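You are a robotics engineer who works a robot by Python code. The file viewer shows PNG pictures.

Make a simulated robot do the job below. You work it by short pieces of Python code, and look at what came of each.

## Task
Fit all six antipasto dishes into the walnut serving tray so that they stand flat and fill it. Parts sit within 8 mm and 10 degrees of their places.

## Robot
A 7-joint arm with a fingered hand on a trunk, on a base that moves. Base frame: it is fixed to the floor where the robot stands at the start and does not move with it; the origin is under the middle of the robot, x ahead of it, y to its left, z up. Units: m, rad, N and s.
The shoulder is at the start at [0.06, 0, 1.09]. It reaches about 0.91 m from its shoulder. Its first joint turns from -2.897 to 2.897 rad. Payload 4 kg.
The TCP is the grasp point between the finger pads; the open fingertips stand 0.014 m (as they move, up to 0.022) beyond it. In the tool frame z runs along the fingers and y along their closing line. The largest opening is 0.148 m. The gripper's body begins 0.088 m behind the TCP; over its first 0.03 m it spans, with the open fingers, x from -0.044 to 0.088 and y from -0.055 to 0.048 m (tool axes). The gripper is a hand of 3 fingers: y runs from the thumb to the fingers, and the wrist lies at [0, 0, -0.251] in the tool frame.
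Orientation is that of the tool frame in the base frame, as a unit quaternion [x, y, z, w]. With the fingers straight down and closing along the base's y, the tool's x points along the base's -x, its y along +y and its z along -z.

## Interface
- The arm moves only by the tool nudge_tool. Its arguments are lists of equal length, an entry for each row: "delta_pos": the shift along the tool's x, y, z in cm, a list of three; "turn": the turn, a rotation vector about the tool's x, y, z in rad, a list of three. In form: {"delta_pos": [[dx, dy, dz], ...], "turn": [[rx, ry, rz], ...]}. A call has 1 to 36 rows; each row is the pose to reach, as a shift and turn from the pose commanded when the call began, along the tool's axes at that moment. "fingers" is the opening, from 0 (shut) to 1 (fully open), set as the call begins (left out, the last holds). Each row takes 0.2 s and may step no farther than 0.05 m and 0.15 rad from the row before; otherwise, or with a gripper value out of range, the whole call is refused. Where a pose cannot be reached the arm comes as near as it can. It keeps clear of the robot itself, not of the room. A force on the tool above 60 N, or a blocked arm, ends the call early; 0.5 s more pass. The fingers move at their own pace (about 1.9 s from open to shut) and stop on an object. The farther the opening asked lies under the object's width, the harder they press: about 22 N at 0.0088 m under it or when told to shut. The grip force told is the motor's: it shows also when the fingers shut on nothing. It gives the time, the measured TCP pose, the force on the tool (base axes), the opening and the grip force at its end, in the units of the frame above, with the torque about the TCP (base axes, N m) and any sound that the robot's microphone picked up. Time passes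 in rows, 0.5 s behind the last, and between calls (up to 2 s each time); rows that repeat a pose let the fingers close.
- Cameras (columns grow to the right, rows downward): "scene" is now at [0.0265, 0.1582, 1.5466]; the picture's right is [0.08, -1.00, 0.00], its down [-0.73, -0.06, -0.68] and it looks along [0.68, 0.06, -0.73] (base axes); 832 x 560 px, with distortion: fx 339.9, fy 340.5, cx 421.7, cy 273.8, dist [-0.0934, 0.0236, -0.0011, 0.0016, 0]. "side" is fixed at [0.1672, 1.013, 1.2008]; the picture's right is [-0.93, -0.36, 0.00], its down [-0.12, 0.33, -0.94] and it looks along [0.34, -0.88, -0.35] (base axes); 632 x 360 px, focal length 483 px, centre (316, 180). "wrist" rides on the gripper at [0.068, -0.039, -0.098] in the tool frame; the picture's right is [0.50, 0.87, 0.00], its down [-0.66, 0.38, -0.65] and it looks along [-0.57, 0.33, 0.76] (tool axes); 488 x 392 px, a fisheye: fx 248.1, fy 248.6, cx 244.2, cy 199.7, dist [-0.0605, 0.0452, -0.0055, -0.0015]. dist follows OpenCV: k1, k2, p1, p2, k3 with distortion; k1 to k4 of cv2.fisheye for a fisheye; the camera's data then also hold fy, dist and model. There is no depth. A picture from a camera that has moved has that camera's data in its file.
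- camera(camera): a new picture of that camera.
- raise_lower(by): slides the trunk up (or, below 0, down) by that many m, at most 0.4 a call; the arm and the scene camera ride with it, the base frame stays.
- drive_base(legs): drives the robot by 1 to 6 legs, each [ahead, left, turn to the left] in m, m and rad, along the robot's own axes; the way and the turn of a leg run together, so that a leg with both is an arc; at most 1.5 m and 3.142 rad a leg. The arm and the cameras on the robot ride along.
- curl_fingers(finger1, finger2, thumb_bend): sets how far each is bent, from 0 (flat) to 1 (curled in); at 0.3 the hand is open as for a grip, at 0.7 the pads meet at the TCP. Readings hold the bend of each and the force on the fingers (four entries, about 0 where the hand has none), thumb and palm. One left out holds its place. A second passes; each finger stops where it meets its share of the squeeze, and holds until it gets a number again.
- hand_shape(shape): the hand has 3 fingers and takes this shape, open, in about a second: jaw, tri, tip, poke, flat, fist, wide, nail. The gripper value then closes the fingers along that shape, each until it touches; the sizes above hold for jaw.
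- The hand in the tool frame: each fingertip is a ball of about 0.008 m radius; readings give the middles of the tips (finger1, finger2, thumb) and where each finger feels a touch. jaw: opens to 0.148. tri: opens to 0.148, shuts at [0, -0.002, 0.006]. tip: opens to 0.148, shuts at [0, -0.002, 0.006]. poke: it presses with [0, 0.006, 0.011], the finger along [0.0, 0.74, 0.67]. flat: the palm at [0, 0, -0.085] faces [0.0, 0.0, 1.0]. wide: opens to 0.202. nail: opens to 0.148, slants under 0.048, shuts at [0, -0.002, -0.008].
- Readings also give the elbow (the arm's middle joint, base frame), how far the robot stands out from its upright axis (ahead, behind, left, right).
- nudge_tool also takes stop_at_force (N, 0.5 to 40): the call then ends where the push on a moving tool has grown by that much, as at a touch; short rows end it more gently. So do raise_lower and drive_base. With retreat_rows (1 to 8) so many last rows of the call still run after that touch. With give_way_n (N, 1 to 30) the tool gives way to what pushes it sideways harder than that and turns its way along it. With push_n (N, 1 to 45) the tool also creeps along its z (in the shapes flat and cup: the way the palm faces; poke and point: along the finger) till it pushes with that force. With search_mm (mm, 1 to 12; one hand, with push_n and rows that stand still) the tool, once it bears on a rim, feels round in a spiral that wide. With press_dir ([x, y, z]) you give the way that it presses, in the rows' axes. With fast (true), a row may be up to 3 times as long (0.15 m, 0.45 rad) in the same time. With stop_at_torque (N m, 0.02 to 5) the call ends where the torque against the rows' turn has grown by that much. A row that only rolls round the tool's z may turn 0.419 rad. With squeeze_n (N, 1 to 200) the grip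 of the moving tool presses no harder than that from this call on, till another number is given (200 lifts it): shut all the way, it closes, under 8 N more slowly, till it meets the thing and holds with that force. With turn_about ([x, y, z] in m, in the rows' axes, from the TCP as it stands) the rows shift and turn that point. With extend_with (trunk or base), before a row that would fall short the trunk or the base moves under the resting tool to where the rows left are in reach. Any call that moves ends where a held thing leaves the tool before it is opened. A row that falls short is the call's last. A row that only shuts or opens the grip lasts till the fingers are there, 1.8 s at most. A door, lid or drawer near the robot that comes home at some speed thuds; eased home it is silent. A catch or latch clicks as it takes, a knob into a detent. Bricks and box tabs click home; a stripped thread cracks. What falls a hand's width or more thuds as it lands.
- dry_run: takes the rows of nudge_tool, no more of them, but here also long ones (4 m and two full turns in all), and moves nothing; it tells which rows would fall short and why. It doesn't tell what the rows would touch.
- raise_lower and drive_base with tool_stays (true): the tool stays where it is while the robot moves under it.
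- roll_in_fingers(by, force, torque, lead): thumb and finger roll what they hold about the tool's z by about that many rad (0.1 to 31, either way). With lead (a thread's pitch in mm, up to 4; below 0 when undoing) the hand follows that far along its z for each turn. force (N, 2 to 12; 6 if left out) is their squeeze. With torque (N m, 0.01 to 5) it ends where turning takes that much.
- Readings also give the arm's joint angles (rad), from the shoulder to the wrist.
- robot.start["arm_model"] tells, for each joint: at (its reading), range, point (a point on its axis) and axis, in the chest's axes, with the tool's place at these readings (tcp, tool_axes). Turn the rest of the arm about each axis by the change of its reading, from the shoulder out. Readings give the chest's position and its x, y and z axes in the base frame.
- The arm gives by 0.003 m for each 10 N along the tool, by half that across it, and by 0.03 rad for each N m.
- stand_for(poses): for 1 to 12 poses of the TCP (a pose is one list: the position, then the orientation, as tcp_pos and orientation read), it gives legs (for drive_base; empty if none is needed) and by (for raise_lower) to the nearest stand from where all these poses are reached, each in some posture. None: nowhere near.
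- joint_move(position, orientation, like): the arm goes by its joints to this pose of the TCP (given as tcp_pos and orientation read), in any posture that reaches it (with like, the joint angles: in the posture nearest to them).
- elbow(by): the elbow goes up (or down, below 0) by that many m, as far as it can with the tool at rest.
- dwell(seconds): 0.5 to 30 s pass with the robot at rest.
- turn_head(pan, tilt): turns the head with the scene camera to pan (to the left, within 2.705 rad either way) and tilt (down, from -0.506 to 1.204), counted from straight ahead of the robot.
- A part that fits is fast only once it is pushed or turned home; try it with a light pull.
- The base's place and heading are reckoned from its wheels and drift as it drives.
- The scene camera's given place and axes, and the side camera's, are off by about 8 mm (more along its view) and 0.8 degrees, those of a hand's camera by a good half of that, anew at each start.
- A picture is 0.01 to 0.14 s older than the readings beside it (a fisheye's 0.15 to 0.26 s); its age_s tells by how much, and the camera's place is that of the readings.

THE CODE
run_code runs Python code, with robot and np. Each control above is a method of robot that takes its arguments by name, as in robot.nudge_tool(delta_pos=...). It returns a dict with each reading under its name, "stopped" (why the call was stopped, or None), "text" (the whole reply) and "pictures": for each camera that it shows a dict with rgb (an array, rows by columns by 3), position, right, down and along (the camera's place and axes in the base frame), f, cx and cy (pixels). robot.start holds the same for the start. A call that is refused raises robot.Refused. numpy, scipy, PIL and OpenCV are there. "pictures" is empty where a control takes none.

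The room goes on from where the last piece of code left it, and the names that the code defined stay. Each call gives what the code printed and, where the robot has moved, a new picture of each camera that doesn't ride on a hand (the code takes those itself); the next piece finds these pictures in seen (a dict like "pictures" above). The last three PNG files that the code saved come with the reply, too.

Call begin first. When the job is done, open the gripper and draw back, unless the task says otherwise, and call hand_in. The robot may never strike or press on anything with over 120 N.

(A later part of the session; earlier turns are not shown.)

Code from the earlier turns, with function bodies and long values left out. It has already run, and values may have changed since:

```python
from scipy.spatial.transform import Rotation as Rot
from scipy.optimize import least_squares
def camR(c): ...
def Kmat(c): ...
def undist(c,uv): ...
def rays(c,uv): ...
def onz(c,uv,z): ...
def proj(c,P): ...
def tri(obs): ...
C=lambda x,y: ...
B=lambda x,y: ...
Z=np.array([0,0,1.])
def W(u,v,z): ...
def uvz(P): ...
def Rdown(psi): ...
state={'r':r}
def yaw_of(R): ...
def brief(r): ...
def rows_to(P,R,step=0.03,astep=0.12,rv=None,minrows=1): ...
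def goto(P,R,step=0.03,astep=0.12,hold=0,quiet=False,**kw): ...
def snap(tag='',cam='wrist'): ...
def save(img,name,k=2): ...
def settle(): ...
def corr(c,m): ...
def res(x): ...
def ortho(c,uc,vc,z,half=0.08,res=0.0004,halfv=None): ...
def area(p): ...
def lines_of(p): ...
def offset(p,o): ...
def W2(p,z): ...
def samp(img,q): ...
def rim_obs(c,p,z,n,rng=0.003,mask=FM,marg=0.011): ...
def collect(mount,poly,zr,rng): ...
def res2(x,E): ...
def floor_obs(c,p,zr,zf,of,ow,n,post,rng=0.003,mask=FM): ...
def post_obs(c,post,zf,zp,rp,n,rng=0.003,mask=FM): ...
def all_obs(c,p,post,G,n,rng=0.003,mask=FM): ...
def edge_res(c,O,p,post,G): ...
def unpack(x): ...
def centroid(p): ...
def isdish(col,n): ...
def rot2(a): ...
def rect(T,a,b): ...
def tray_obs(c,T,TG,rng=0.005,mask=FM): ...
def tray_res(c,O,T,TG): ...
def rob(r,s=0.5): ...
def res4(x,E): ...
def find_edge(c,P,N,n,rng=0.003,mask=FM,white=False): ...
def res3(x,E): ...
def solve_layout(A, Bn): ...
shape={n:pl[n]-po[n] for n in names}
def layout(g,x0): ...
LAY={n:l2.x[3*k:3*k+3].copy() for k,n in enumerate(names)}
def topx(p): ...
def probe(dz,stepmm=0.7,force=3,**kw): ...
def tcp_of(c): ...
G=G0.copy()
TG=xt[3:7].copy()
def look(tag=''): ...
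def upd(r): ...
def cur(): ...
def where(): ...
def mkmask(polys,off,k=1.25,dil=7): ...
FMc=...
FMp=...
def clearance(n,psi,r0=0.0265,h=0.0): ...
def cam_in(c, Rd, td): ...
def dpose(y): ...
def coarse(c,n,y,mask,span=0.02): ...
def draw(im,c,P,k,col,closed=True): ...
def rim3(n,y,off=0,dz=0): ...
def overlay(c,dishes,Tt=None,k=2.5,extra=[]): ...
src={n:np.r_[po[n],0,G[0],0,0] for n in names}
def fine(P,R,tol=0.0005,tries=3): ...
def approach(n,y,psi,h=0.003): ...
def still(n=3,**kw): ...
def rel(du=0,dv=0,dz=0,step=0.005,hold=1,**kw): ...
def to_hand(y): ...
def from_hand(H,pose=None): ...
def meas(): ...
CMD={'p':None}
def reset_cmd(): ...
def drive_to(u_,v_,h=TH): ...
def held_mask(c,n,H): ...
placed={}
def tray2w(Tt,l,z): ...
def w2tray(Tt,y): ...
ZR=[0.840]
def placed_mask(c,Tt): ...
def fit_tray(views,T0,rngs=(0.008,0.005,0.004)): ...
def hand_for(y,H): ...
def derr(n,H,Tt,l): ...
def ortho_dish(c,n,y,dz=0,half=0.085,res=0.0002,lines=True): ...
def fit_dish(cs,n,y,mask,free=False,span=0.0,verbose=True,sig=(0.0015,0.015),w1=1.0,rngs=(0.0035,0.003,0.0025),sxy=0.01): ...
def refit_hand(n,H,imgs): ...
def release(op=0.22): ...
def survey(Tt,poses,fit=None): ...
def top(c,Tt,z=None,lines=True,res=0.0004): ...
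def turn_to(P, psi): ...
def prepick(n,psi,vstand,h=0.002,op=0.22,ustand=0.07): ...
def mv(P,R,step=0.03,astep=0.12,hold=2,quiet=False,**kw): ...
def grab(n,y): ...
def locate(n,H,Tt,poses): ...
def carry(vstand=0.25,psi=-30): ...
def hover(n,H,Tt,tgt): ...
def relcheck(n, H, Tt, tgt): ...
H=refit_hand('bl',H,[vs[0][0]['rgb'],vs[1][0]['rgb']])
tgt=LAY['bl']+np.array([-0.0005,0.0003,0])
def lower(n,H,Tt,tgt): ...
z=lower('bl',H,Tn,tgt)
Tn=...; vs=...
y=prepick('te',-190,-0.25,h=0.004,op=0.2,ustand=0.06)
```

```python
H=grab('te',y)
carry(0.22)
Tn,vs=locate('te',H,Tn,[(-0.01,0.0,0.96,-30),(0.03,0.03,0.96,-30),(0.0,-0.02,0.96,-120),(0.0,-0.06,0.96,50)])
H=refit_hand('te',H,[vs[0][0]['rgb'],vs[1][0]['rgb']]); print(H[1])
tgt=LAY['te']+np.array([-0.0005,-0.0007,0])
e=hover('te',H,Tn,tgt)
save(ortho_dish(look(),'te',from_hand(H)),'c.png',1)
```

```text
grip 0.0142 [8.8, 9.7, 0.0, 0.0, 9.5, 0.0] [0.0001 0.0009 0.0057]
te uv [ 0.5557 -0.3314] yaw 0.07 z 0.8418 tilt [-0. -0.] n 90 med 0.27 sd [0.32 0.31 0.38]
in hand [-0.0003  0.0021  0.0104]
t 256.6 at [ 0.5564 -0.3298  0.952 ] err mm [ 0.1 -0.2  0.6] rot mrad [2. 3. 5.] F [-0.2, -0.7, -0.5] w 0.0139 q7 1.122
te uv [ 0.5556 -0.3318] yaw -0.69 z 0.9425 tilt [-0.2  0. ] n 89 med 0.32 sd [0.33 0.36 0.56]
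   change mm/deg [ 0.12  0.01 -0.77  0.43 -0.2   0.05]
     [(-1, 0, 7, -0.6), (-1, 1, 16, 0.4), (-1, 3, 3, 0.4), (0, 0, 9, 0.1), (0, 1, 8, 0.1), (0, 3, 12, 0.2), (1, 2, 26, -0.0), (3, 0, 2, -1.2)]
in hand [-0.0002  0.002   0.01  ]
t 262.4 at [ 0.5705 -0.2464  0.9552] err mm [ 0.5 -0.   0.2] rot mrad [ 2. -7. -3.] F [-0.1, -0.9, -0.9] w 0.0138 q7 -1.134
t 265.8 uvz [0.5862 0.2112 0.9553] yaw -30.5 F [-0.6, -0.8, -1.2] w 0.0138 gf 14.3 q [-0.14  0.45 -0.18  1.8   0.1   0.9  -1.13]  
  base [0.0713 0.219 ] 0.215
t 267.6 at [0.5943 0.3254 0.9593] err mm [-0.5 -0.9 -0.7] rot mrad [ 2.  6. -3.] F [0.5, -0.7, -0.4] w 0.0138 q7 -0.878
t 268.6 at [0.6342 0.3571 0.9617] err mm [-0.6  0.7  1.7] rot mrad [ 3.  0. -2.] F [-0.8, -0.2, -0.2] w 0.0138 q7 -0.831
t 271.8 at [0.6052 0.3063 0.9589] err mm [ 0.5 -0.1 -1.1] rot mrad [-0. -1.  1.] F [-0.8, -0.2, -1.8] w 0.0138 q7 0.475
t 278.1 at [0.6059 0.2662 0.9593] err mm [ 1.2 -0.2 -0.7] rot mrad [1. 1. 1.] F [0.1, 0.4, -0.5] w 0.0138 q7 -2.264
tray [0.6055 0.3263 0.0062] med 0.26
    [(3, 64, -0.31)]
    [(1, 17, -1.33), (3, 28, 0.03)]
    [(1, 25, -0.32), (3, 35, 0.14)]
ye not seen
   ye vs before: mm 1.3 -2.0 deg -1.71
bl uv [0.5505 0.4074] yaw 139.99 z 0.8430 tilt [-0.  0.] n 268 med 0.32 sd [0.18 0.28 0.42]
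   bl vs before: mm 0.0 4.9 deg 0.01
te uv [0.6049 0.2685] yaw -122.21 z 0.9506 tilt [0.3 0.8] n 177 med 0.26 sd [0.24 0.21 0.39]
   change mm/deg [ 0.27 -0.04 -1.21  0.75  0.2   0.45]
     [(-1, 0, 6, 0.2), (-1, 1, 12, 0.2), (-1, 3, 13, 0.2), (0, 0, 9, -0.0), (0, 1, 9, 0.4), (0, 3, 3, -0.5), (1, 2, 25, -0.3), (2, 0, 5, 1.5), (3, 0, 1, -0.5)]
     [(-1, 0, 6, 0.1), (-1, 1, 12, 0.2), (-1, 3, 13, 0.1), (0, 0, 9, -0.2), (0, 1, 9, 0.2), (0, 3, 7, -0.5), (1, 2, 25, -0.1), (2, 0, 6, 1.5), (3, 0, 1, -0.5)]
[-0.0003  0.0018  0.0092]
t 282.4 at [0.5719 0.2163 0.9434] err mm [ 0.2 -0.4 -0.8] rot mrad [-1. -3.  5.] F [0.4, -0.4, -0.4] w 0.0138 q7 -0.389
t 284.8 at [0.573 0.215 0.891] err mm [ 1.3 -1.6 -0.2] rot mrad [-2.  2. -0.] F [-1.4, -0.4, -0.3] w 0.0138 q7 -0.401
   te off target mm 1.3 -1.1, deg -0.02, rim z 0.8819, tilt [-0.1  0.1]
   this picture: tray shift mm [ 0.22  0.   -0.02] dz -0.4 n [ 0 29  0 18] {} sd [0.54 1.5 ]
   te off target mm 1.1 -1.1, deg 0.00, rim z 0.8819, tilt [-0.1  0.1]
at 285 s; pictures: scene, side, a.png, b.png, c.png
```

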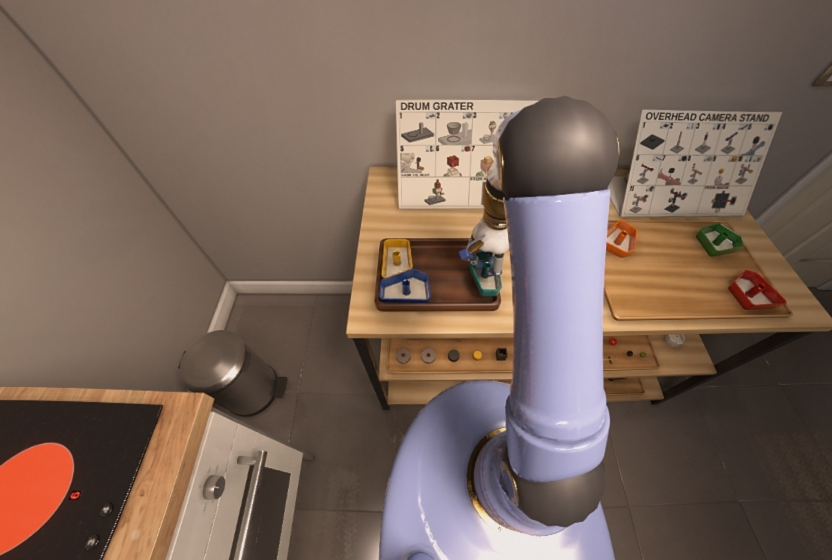

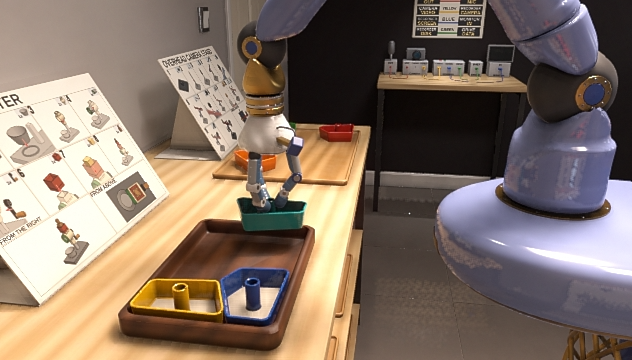

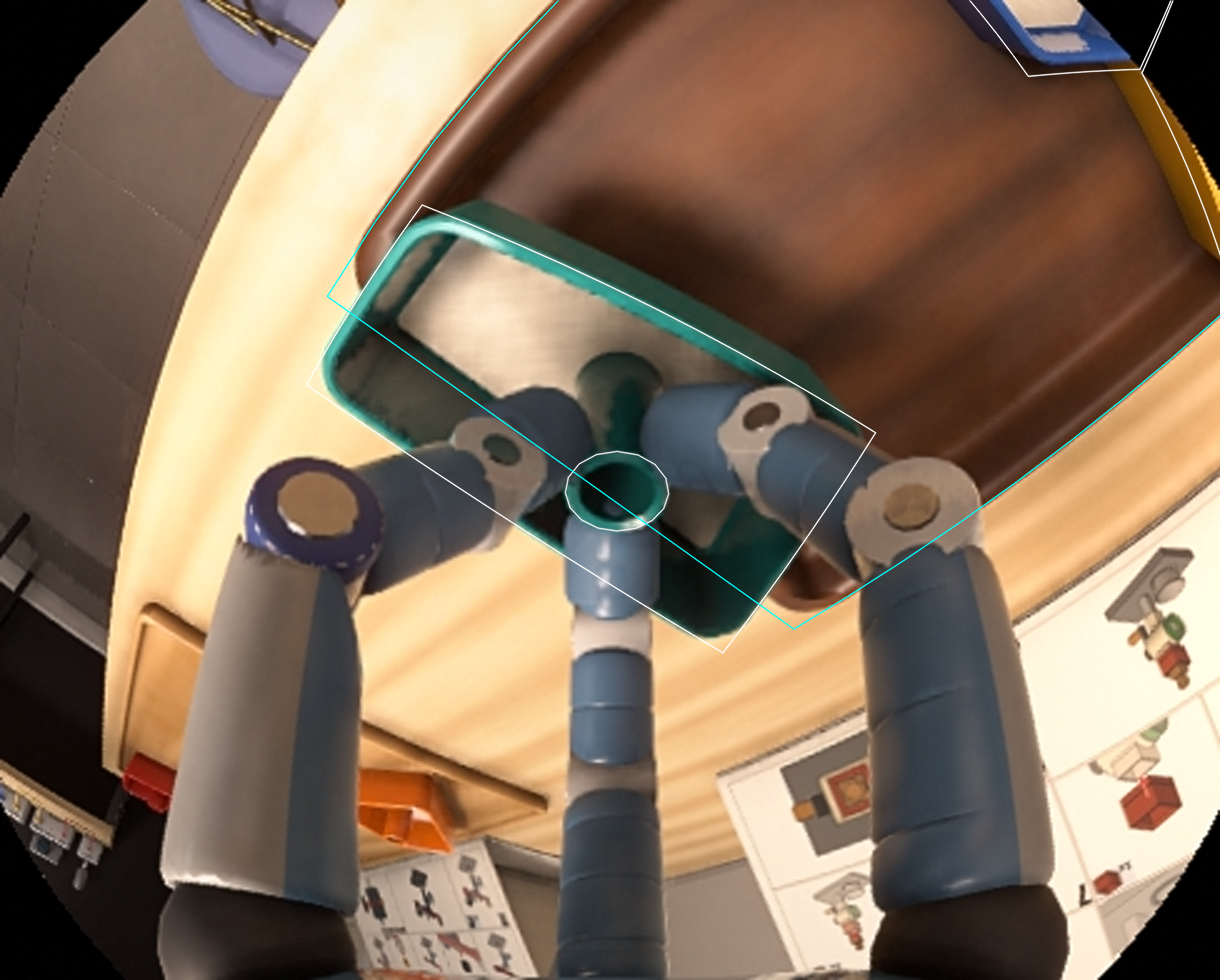

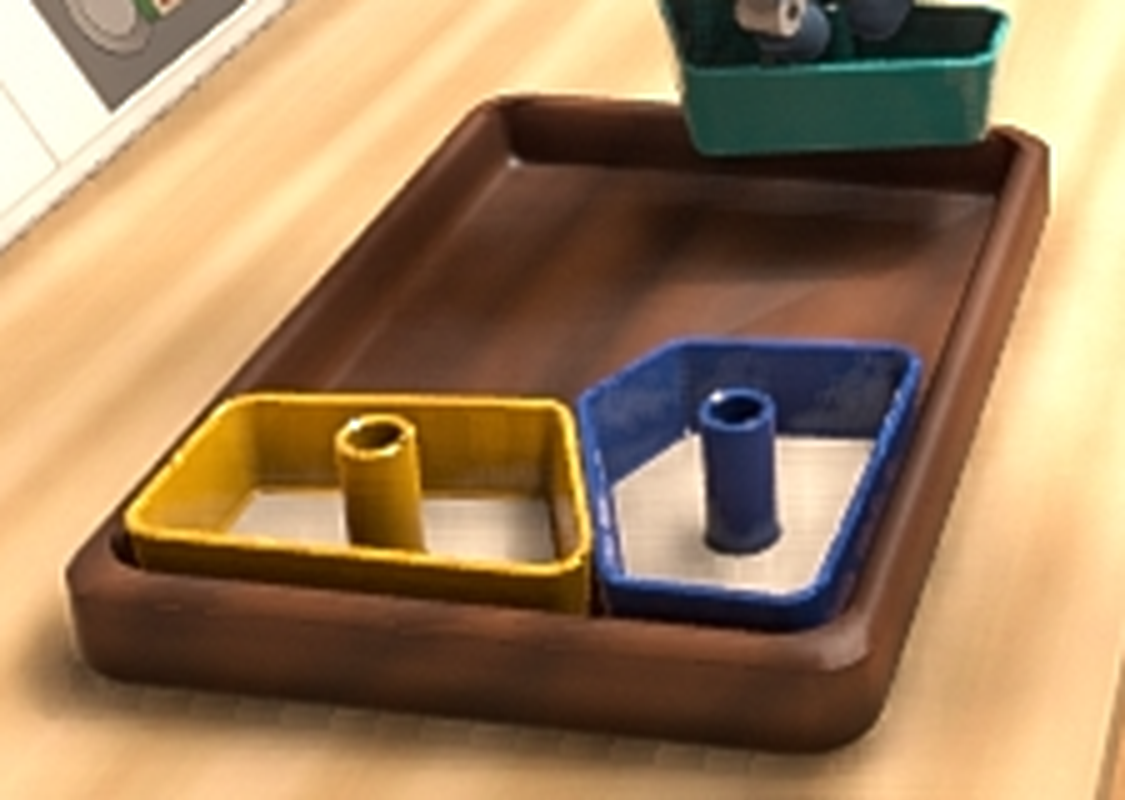

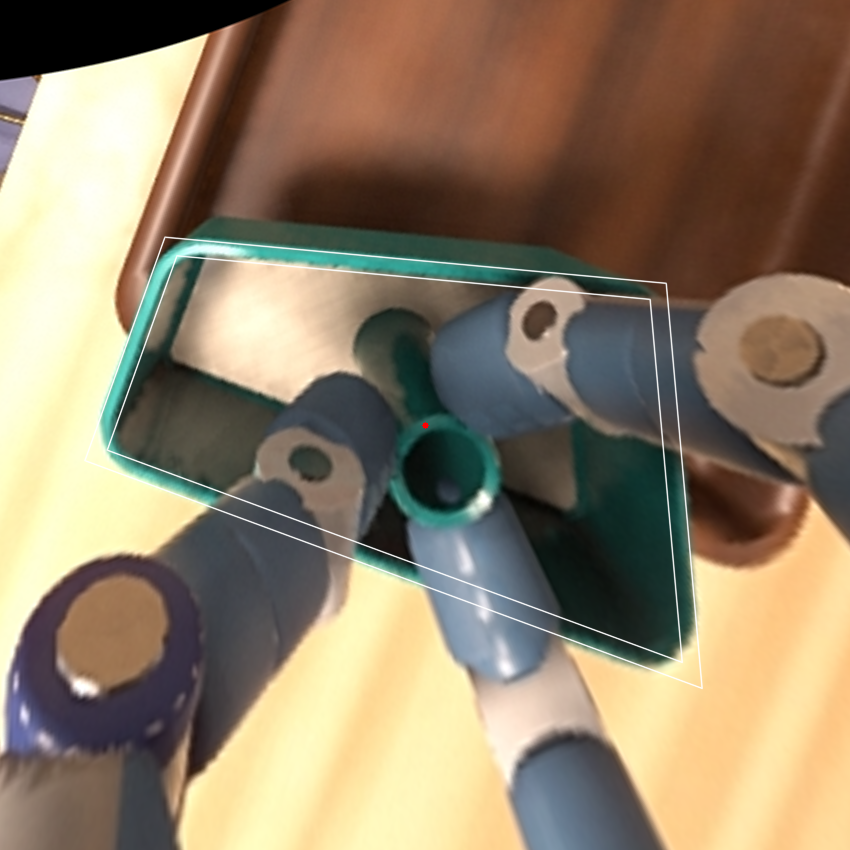

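```python
def joint_fit(vs,T0,verbose=True):
    T0=np.array(T0,float)
    # coarse: best shift over tray edges and placed dishes
    best=None
    for du in (-0.008,-0.004,0,0.004,0.008):
        for dv_ in (-0.012,-0.008,-0.004,0,0.004,0.008,0.012):
            t=T0+[du,dv_,0]; cnt=0
            for c,mk in vs:
                O=tray_obs(c,t,TG,0.004,mk)
                if O is not None: cnt+=np.sum(np.abs(tray_res(c,O,t,TG))<2.0)
            if best is None or cnt>best[0]: best=(cnt,t)
    x=np.r_[best[1],np.zeros(3*len(vs))]
    def cam(j,x): return dict(vs[j][0],position=vs[j][0]['position']+x[3+3*j:6+3*j])
    for rng in (0.005,0.004,0.003):
        Ot=[tray_obs(cam(j,x),x[:3],TG,rng+0.001,vs[j][1]|placed_mask(cam(j,x),x[:3])) for j in range(len(vs))]
        Od=[{k:all_obs(cam_in(cam(j,x),*dpose(tray2w(x[:3],l,ZR[0]))),shape[k],np.zeros(2),G,k,rng*0.8,vs[j][1]) for k,l in placed.items()} for j in range(len(vs))]
        def f(x):
            o=[]
            for j in range(len(vs)):
                cc=cam(j,x)
                if Ot[j] is not None: o.append(tray_res(cc,Ot[j],x[:3],TG))
                o+=[0.6*edge_res(cam_in(cc,*dpose(tray2w(x[:3],placed[k],ZR[0]))),O,shape[k],np.zeros(2),G) for k,O in Od[j].items() if O is not None]
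            return np.r_[0.4*rob(np.concatenate(o),0.4),(x[:3]-T0)/[0.01,0.01,0.02],x[3:]/0.0008]
        so=least_squares(f,x,x_scale=0.001); x=so.x
    if verbose:
        print('tray',x[:3],'sd',np.round(np.sqrt(np.diag(np.linalg.inv(so.jac.T@so.jac)))[:3]*[1000,1000,57.3],2),'view shifts mm',np.round(x[3:]*1000,1))
        for j in range(len(vs)):
            O=Ot[j]; s1=[]
            if O is not None:
                rr=tray_res(cam(j,x),O,x[:3],TG); s1=[(e,int((O[0]==e).sum()),round(float(np.median(rr[O[0]==e])),1)) for e in range(4) if (O[0]==e).any()]
            print('   ',s1,{k:len(O[0]) for k,O in Od[j].items() if O is not None})
    return x[:3]
def locate(n,H,Tt,poses):
    vs=[]
    for (du,dv_,zz,yy) in poses:
        turn_to(W(Tt[0]+du,Tt[1]+dv_,zz),yy); c=look('T'); vs.append((c,held_mask(c,n,H)))
    return joint_fit(vs,Tt),vs
Tn=joint_fit(vs,Tn)
ims=[overlay(c,{k:tray2w(Tn,l,ZR[0]) for k,l in placed.items()},Tn,k=1.8) for c,mk in vs]
save(np.vstack([np.hstack(ims[:2]),np.hstack(ims[2:])]),'c.png',1)
mv(*hand_for(tray2w(Tn,tgt,0.880),H),step=0.005); e=relcheck('te',H,Tn,tgt)
```

```text
tray [0.6052 0.3327 0.0077] sd [0.45 0.48 0.14] view shifts mm [-0.5  0.5  0.1 -0.1 -0.2 -0.1  0.4  0.1  0.7  0.2 -0.4  0.1]
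    [(0, 32, 0.2), (2, 5, -0.2), (3, 64, -0.2)] {'ye': 50, 'bl': 132}
    [(0, 42, -0.1), (2, 41, -0.1)] {'ye': 80, 'bl': 155}
    [(1, 38, -0.5), (3, 29, -0.3)] {'ye': 5, 'bl': 29}
    [(0, 42, -0.1), (1, 26, -0.0), (3, 33, -0.1)] {}
t 285.7 at [0.5728 0.223  0.888 ] err mm [ 1.2  0.1 -1.3] rot mrad [-2.  3. -0.] F [0.7, 0.2, -1.2] w 0.0138 q7 -0.408
   this picture: tray shift mm [-0.35 -0.1  -0.02] dz -0.0 n [ 0  0  0 18] {'bl': 25} sd [0.48 1.18]
   te off target mm 1.4 -0.5, deg 0.00, rim z 0.8786, tilt [-0.1  0.2]
at 286 s; pictures: scene, side, c.png, a.png, b.png
```

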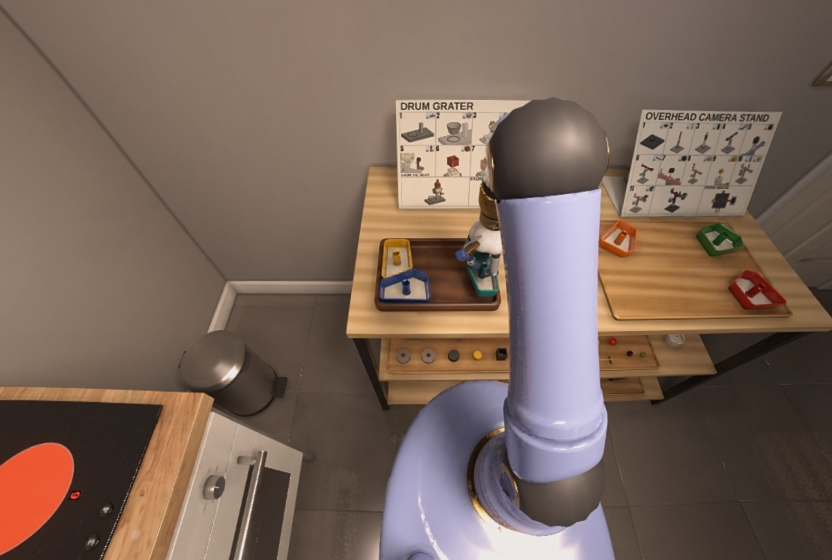

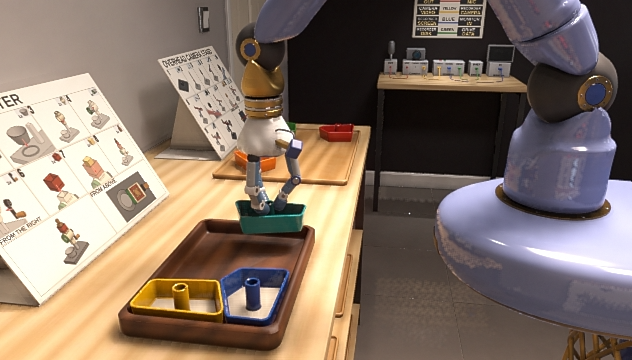

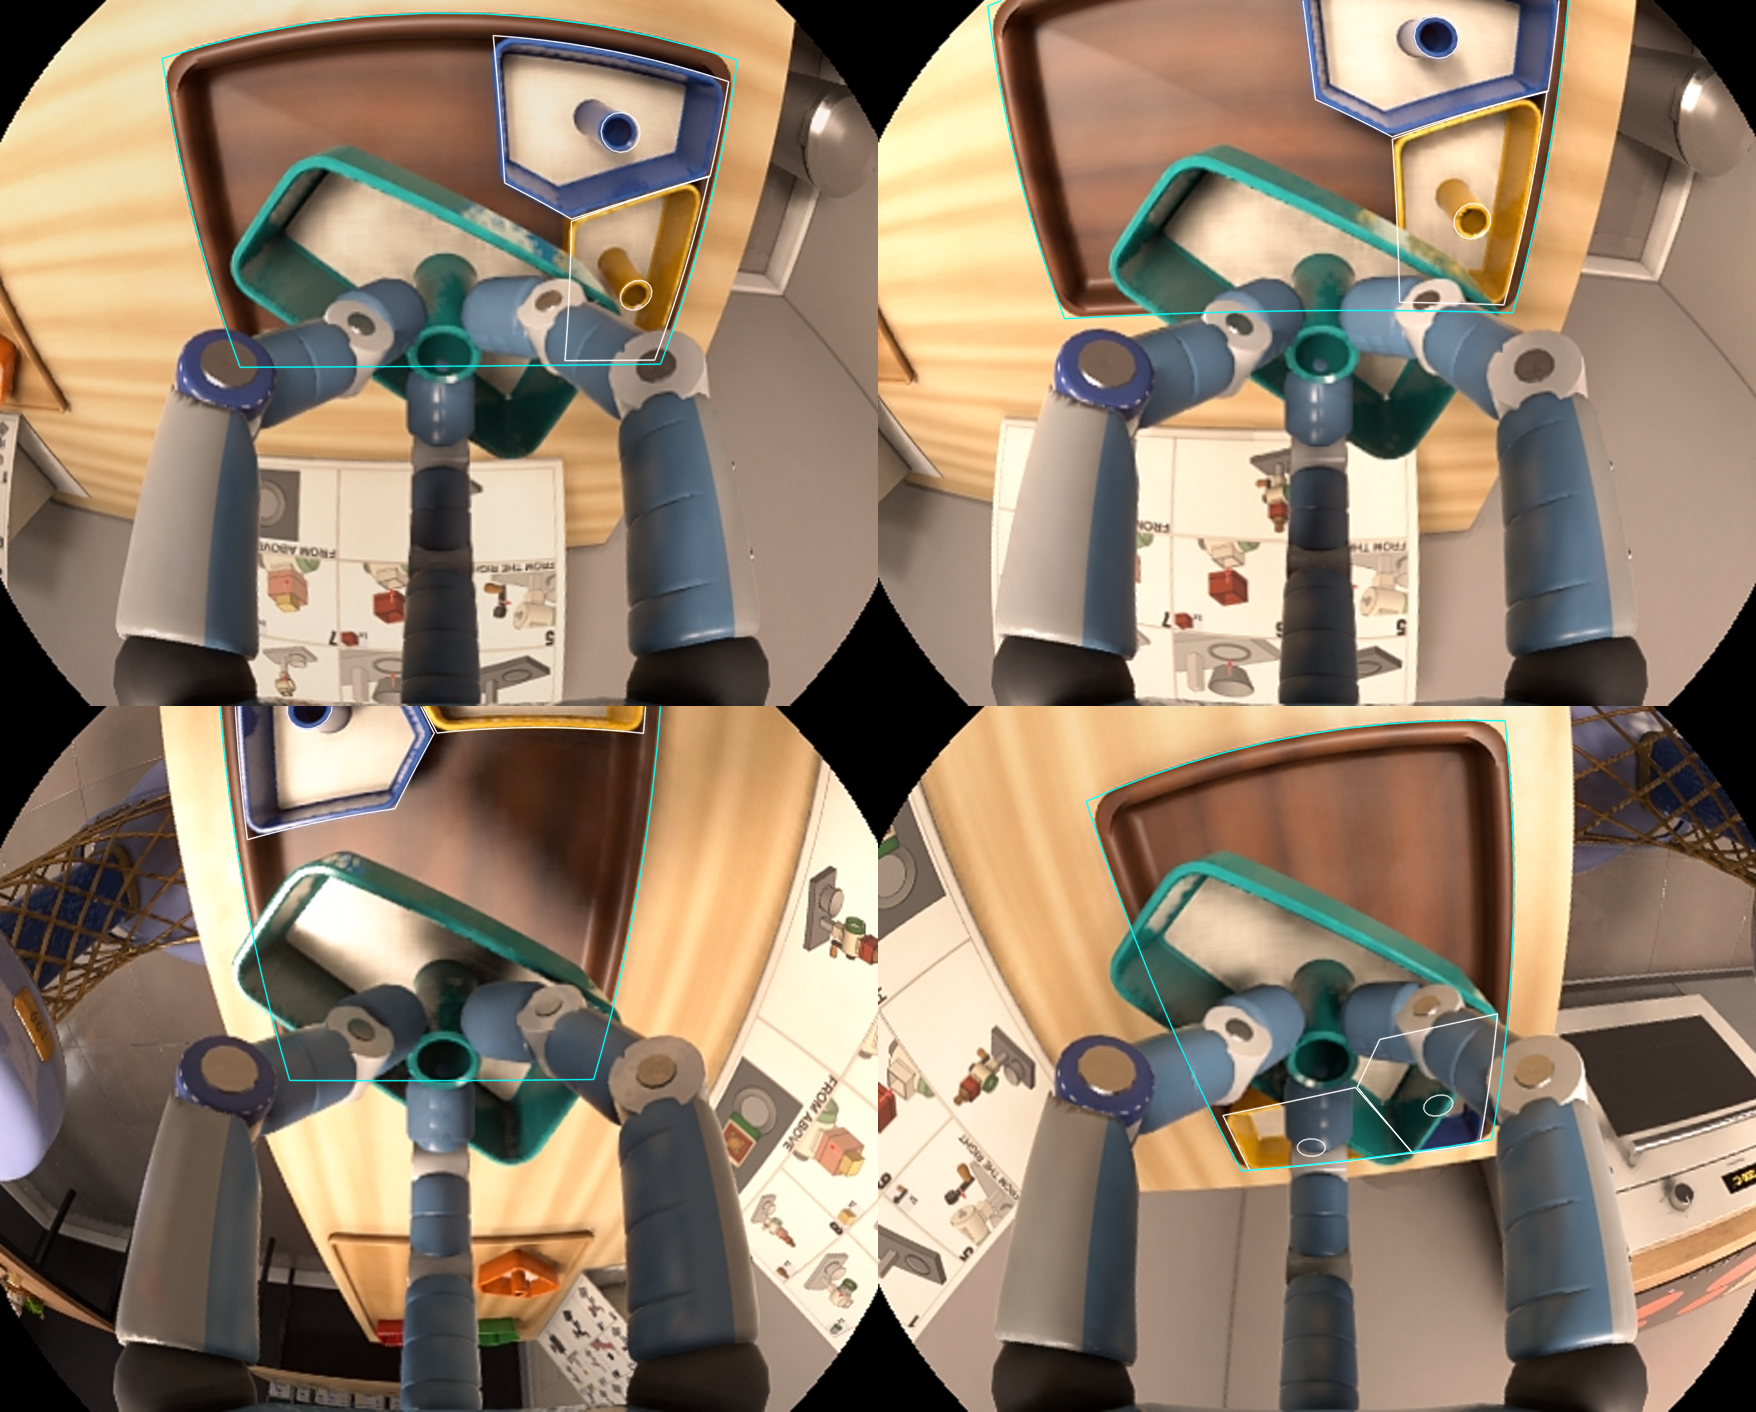

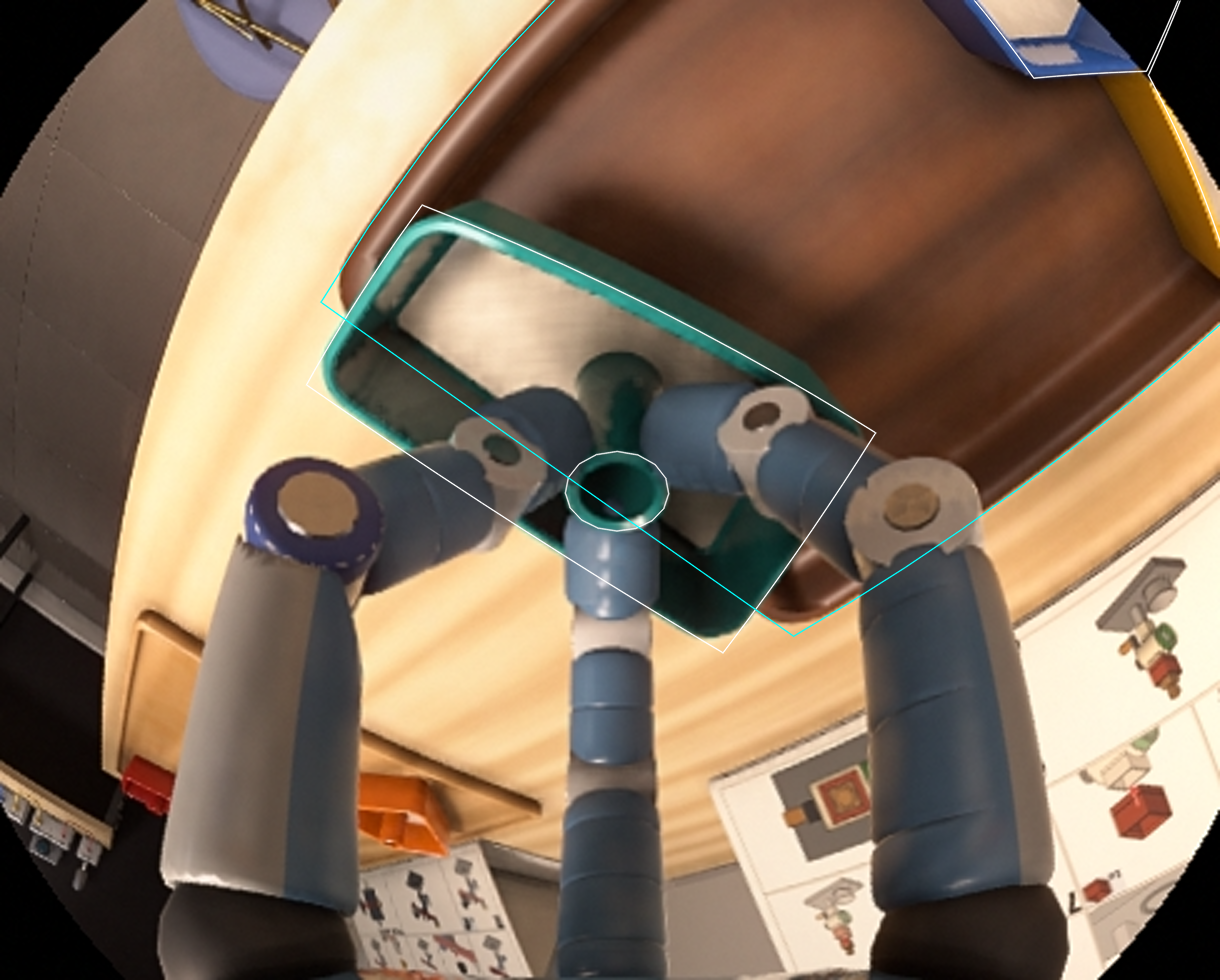

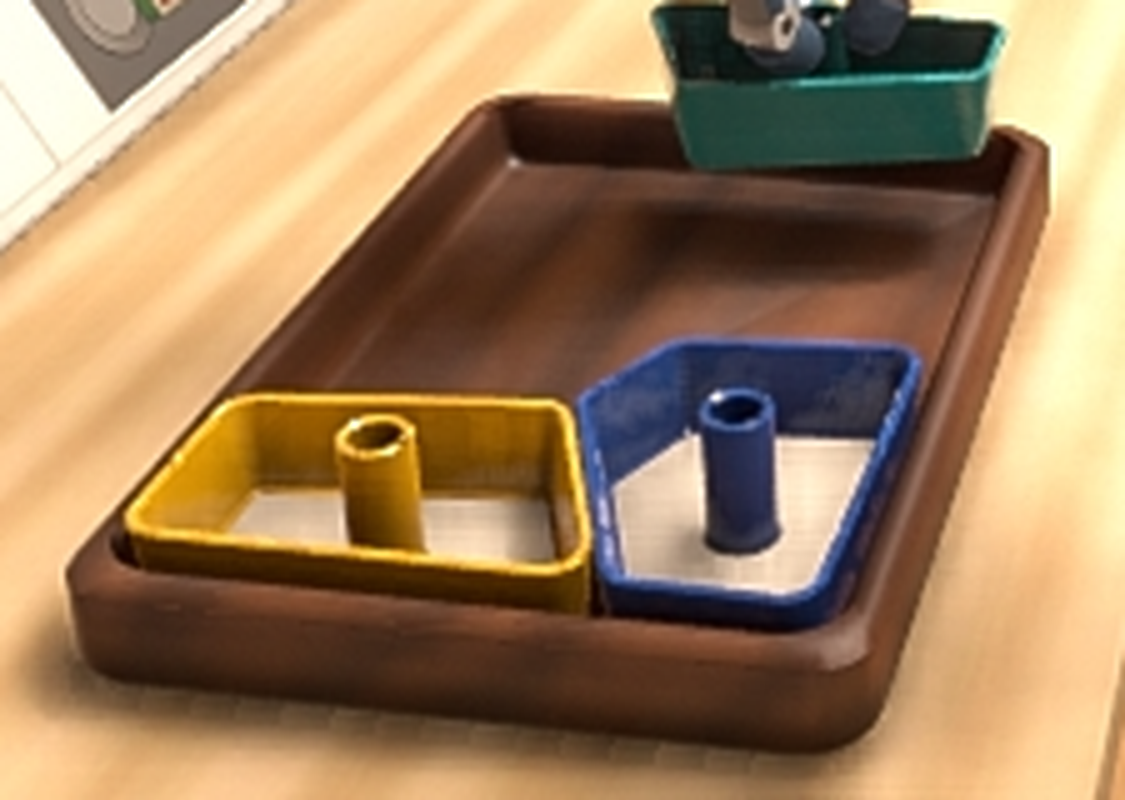

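```python
def survey(Tt,poses,fit=None):
    vs=[]
    for (du,dv_,zz,yy) in poses:
        turn_to(W(Tt[0]+du,Tt[1]+dv_,zz),yy); vs.append(look('S'))
    Tt=joint_fit([(c,FMp) for c in vs],Tt)
    for n in (fit or placed):
        y=fit_dish(vs,n,tray2w(Tt,placed[n],ZR[0]),FMp,free=True,sig=(0.002,0.01),w1=0.5); placed[n]=w2tray(Tt,y); e=placed[n]-LAY[n]
        print('   %s vs layout: mm %.1f %.1f deg %.2f'%(n,e[0]*1000,e[1]*1000,np.degrees((e[2]+np.pi)%(2*np.pi)-np.pi)))
    ims=[top(c,Tt) for c in vs]
    while len(ims)<4: ims.append(ims[0]*0)
    save(np.vstack([np.hstack(ims[:2]),np.hstack(ims[2:4])]),'c.png',1)
    return Tt,vs
z=lower('te',H,Tn,tgt+np.array([-0.0005,0,0]))
if z<0.8455:
    placed['te']=w2tray(Tn,from_hand(H,meas())); release(0.2)
    Tn,vs=survey(Tn,[(0.02,-0.07,0.96,-30),(0.0,-0.05,0.96,50),(0.02,0.0,0.98,-30),(-0.02,-0.11,0.96,-120)],fit=['te'])
```

```text
t 289.5 at [0.5713 0.2237 0.8581] err mm [ 0.2  0.8 -0.1] rot mrad [-3.  5. -1.] F [-1.0, 0.3, -0.4] w 0.0138 q7 -0.428
   te off target mm -0.4 1.0, deg -0.04, rim z 0.8474, tilt [-0.2  0.3]
t 293.2 uvz [0.5721 0.2234 0.8513] yaw -77.0 F [0.4, -0.1, 0.4] w 0.0138 gf 14.1 q [-0.26  0.64 -0.3   1.9   0.27  0.66 -0.43] STOP stopped in row 16: the force on the tool changed by as much as was asked; the commanded pose now lies on the row's line, as far along as the tool got
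   te off target mm -0.5 -0.1, deg -0.06, rim z 0.8431, tilt [-0.2  0.1]
[-0.5, -0.4, 0.6] [0.01, 0.02, -0.01]
   this picture: tray shift mm [-0.87 -0.39 -0.07] dz -0.8 n [ 7 22  0 17] {} sd [0.54 1.25]
   te off target mm 0.5 0.3, deg 0.01, rim z 0.8431, tilt [-0.2  0.1]
rim z 0.8425795093184256
open 0.0294 [0.4, -1.3, 0.1] [0.0, 0.0, 0.0, 0.0, 0.0, 0.1]
t 299.0 at [0.5703 0.2236 0.9403] err mm [-0.7  0.2 -1.9] rot mrad [ 2. -1.  0.] F [-0.7, 0.3, -0.1] w 0.0294 q7 -0.363
t 301.0 at [0.6257 0.2616 0.9597] err mm [ 0.4 -1.1 -0.3] rot mrad [-1.  2. -5.] F [-0.6, 0.4, 0.1] w 0.0294 q7 -1.018
t 304.1 at [0.605  0.282  0.9604] err mm [-0.2 -0.7  0.4] rot mrad [-1.  0.  2.] F [0.5, -0.3, 0.3] w 0.0294 q7 -2.227
t 307.0 at [0.6244 0.3324 0.98  ] err mm [-0.8 -0.3 -0. ] rot mrad [ 2. -1. -1.] F [0.6, -1.5, 0.0] w 0.0294 q7 -0.874
t 310.3 at [0.5856 0.2226 0.9604] err mm [ 0.4 -0.1  0.4] rot mrad [ 2. -4.  0.] F [0.9, -0.1, -0.5] w 0.0294 q7 0.304
tray [0.6051 0.3327 0.0079] sd [0.45 0.47 0.12] view shifts mm [-0.3 -0.5 -0.   1.4  0.   0.1 -0.4  0.3  0.3 -0.7  0.2 -0.3]
    [(0, 35, -0.1), (1, 16, -0.1), (3, 4, -0.1)] {'ye': 22, 'bl': 156, 'te': 55}
    [(0, 17, 0.1), (1, 28, -0.9), (3, 36, 0.3)] {'ye': 13, 'bl': 36, 'te': 92}
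    [(0, 19, 0.7), (1, 15, -0.6), (2, 9, -0.7)] {'ye': 19, 'bl': 110, 'te': 76}
    [(0, 16, 0.5), (1, 34, 0.1), (3, 31, -0.1)] {'te': 44}
te uv [0.5728 0.2234] yaw 110.43 z 0.8443 tilt [-0.2  0.1] n 291 med 0.41 sd [0.29 0.23 0.43]
   te vs layout: mm -1.0 -0.2 deg -0.31
at 310 s; pictures: scene, side, a.png, b.png, c.png
```

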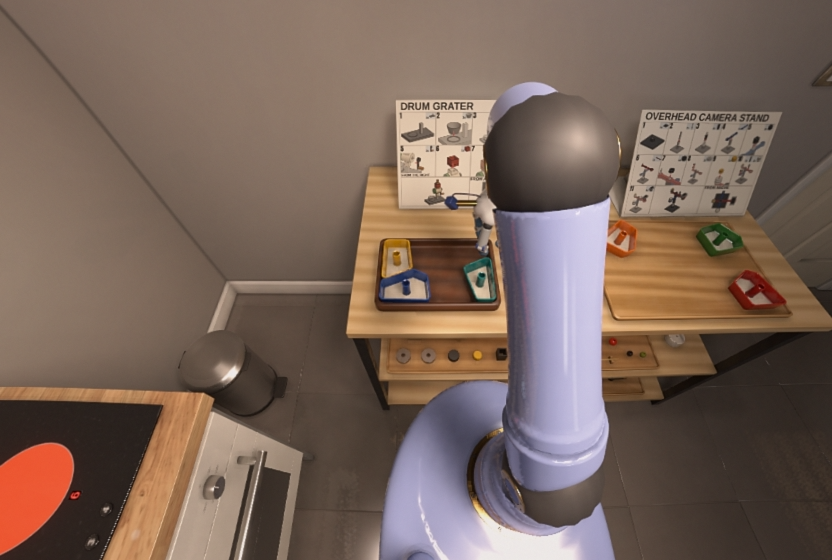

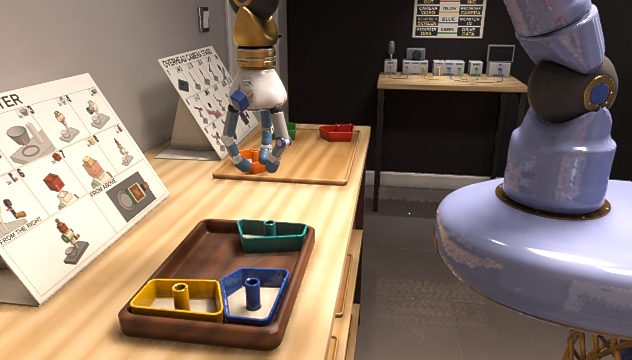

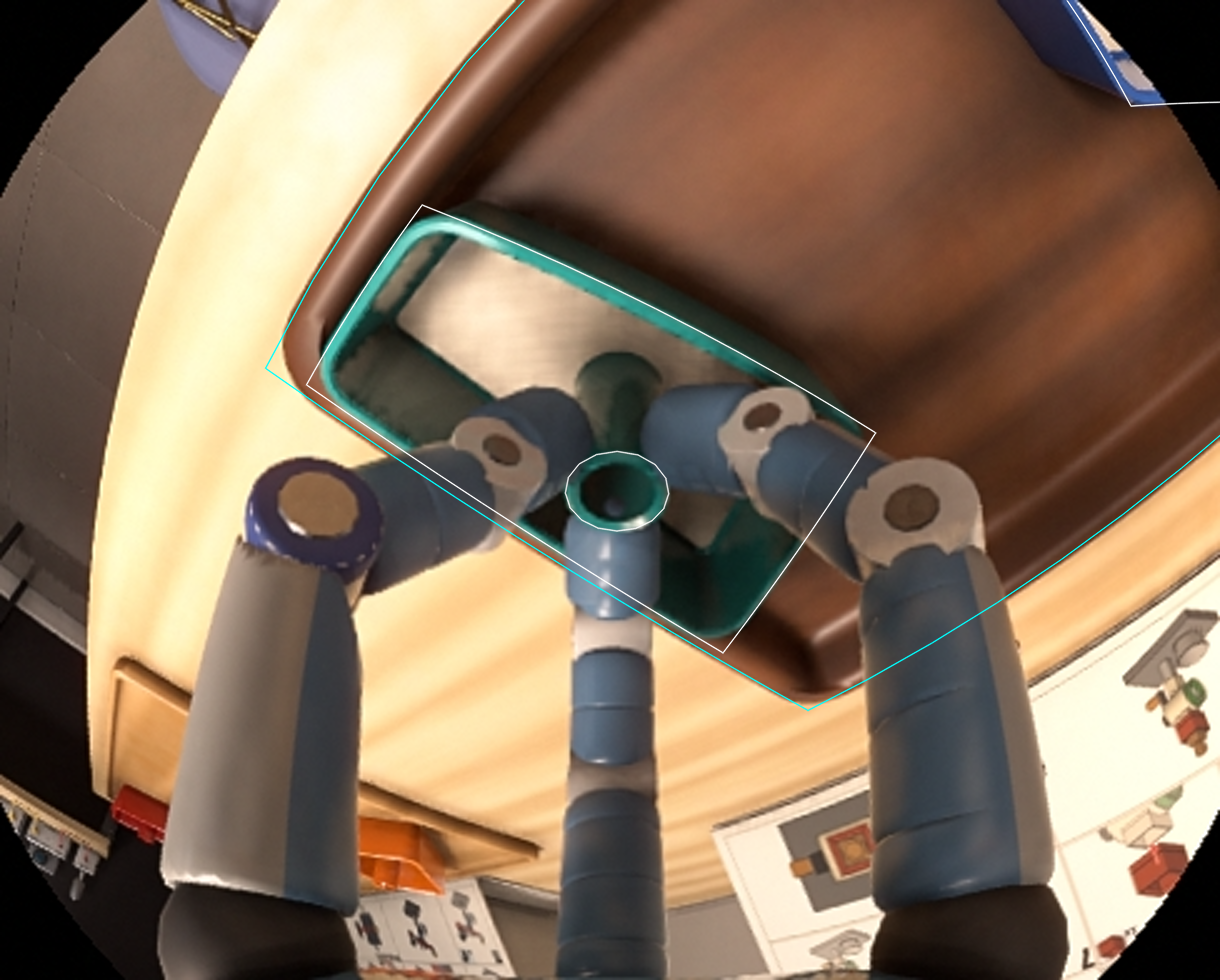

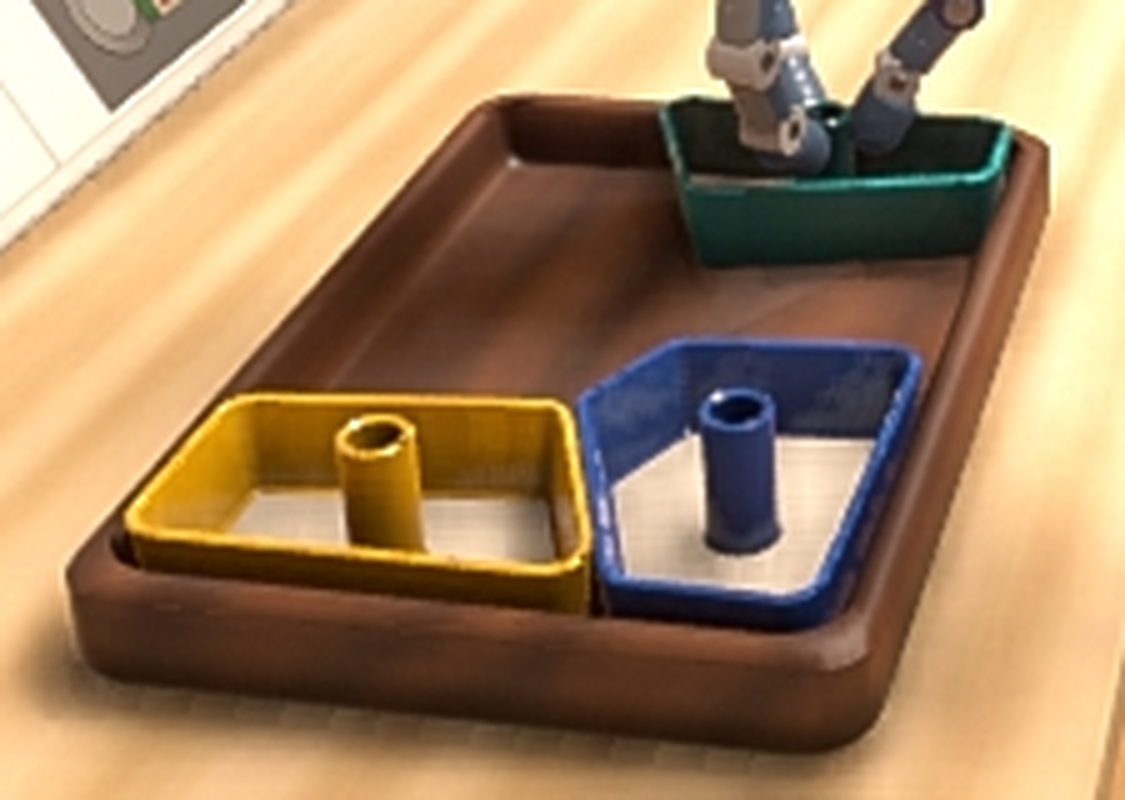

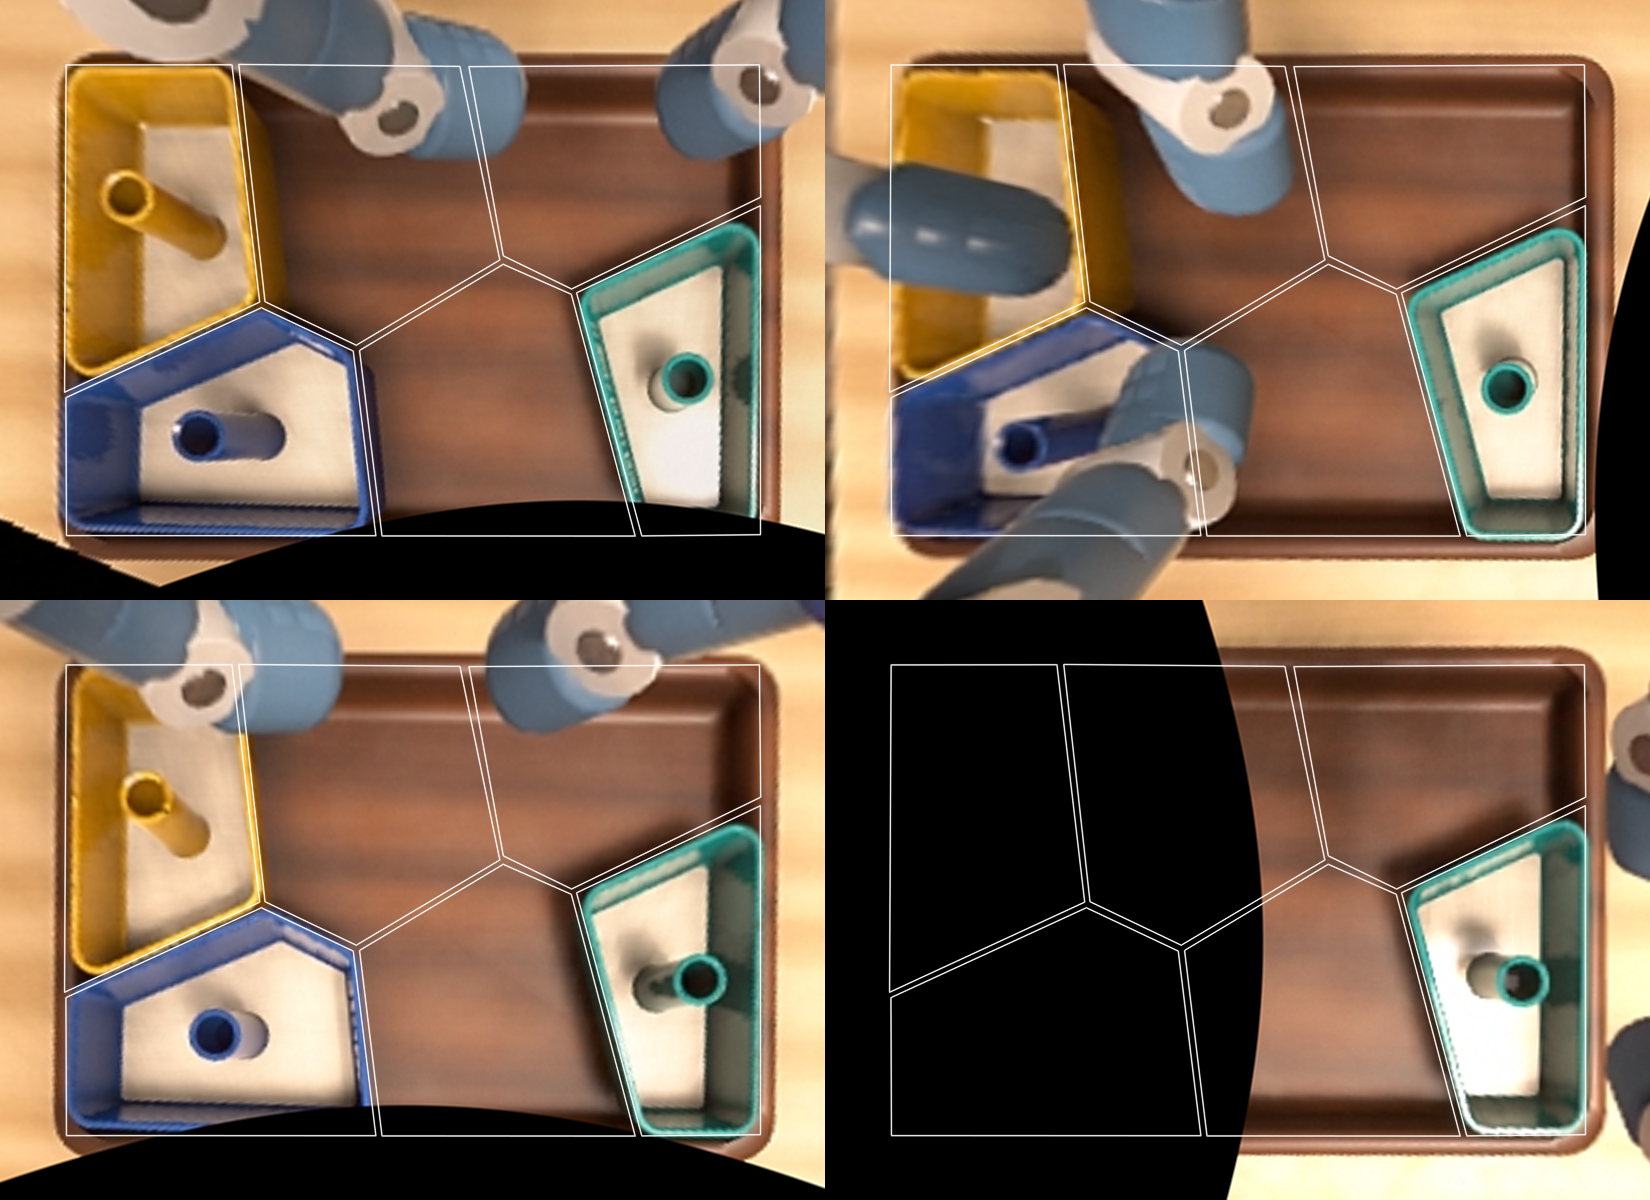

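```python
for k in ('or','gr','re'): src[k][:2]+=[0.003,0.005]
y=prepick('or',-70,-0.12,h=0.002,op=0.22,ustand=0.075)
save(snap('s','side')['rgb'][90:200,190:330],'b.png',6)
```

```text
t 312.4 at [0.5701 0.2517 0.9596] err mm [ 0.1  0.4 -0.4] rot mrad [ 0. -6.  2.] F [-0.3, 0.4, 0.6] w 0.0294 q7 -0.401
t 315.5 uvz [ 0.5748 -0.0718  0.9589] yaw -69.8 F [0.3, 0.3, -0.7] w 0.0307 gf 0.0 q [-0.32  0.42 -0.3   1.85  0.15  0.89 -0.4 ]  
  base [ 0.0761 -0.1055] 0.221
t 317.9 at [ 0.7105 -0.1801  0.9251] err mm [-1.  -1.5  0.1] rot mrad [ 2. -2.  5.] F [-0.4, -0.1, -0.9] w 0.0307 q7 -0.607
or uv [ 0.7127 -0.1783] yaw 0.55 z 0.8412 tilt [0. 0.] n 182 med 0.19 sd [0.28 0.23 0.43]
t 318.9 at [ 0.7128 -0.1789  0.8952] err mm [ 0.1 -0.6  0.2] rot mrad [ 1. -3. -6.] F [0.2, -0.1, 0.4] w 0.0307 q7 -0.6
or uv [ 0.7134 -0.1776] yaw 0.64 z 0.8412 tilt [-0.  0.] n 130 med 0.19 sd [0.31 0.26 0.48]
t 320.0 at [ 0.7129 -0.177   0.8737] err mm [-0.6  0.6  0.7] rot mrad [ 2. -2. -5.] F [-0.7, -0.1, 0.5] w 0.0307 q7 -0.6
or uv [ 0.7133 -0.178 ] yaw 0.34 z 0.8412 tilt [0. 0.] n 397 med 0.43 sd [0.18 0.17 0.29]
t 322.7 at [ 0.7124 -0.1774  0.8489] err mm [-1.   0.6 -0.3] rot mrad [-2. -3.  1.] F [0.4, 0.6, -0.2] w 0.0307 q7 -0.606
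[0.0, 0.0, 0.0, 0.0, 0.0, 0.0]
or uv [ 0.7128 -0.1768] yaw 0.21 z 0.8412 tilt [-0.  0.] n 105 med 0.32 sd [0.29 0.28 0.35]
at 323 s; pictures: scene, side, a.png, b.png
```

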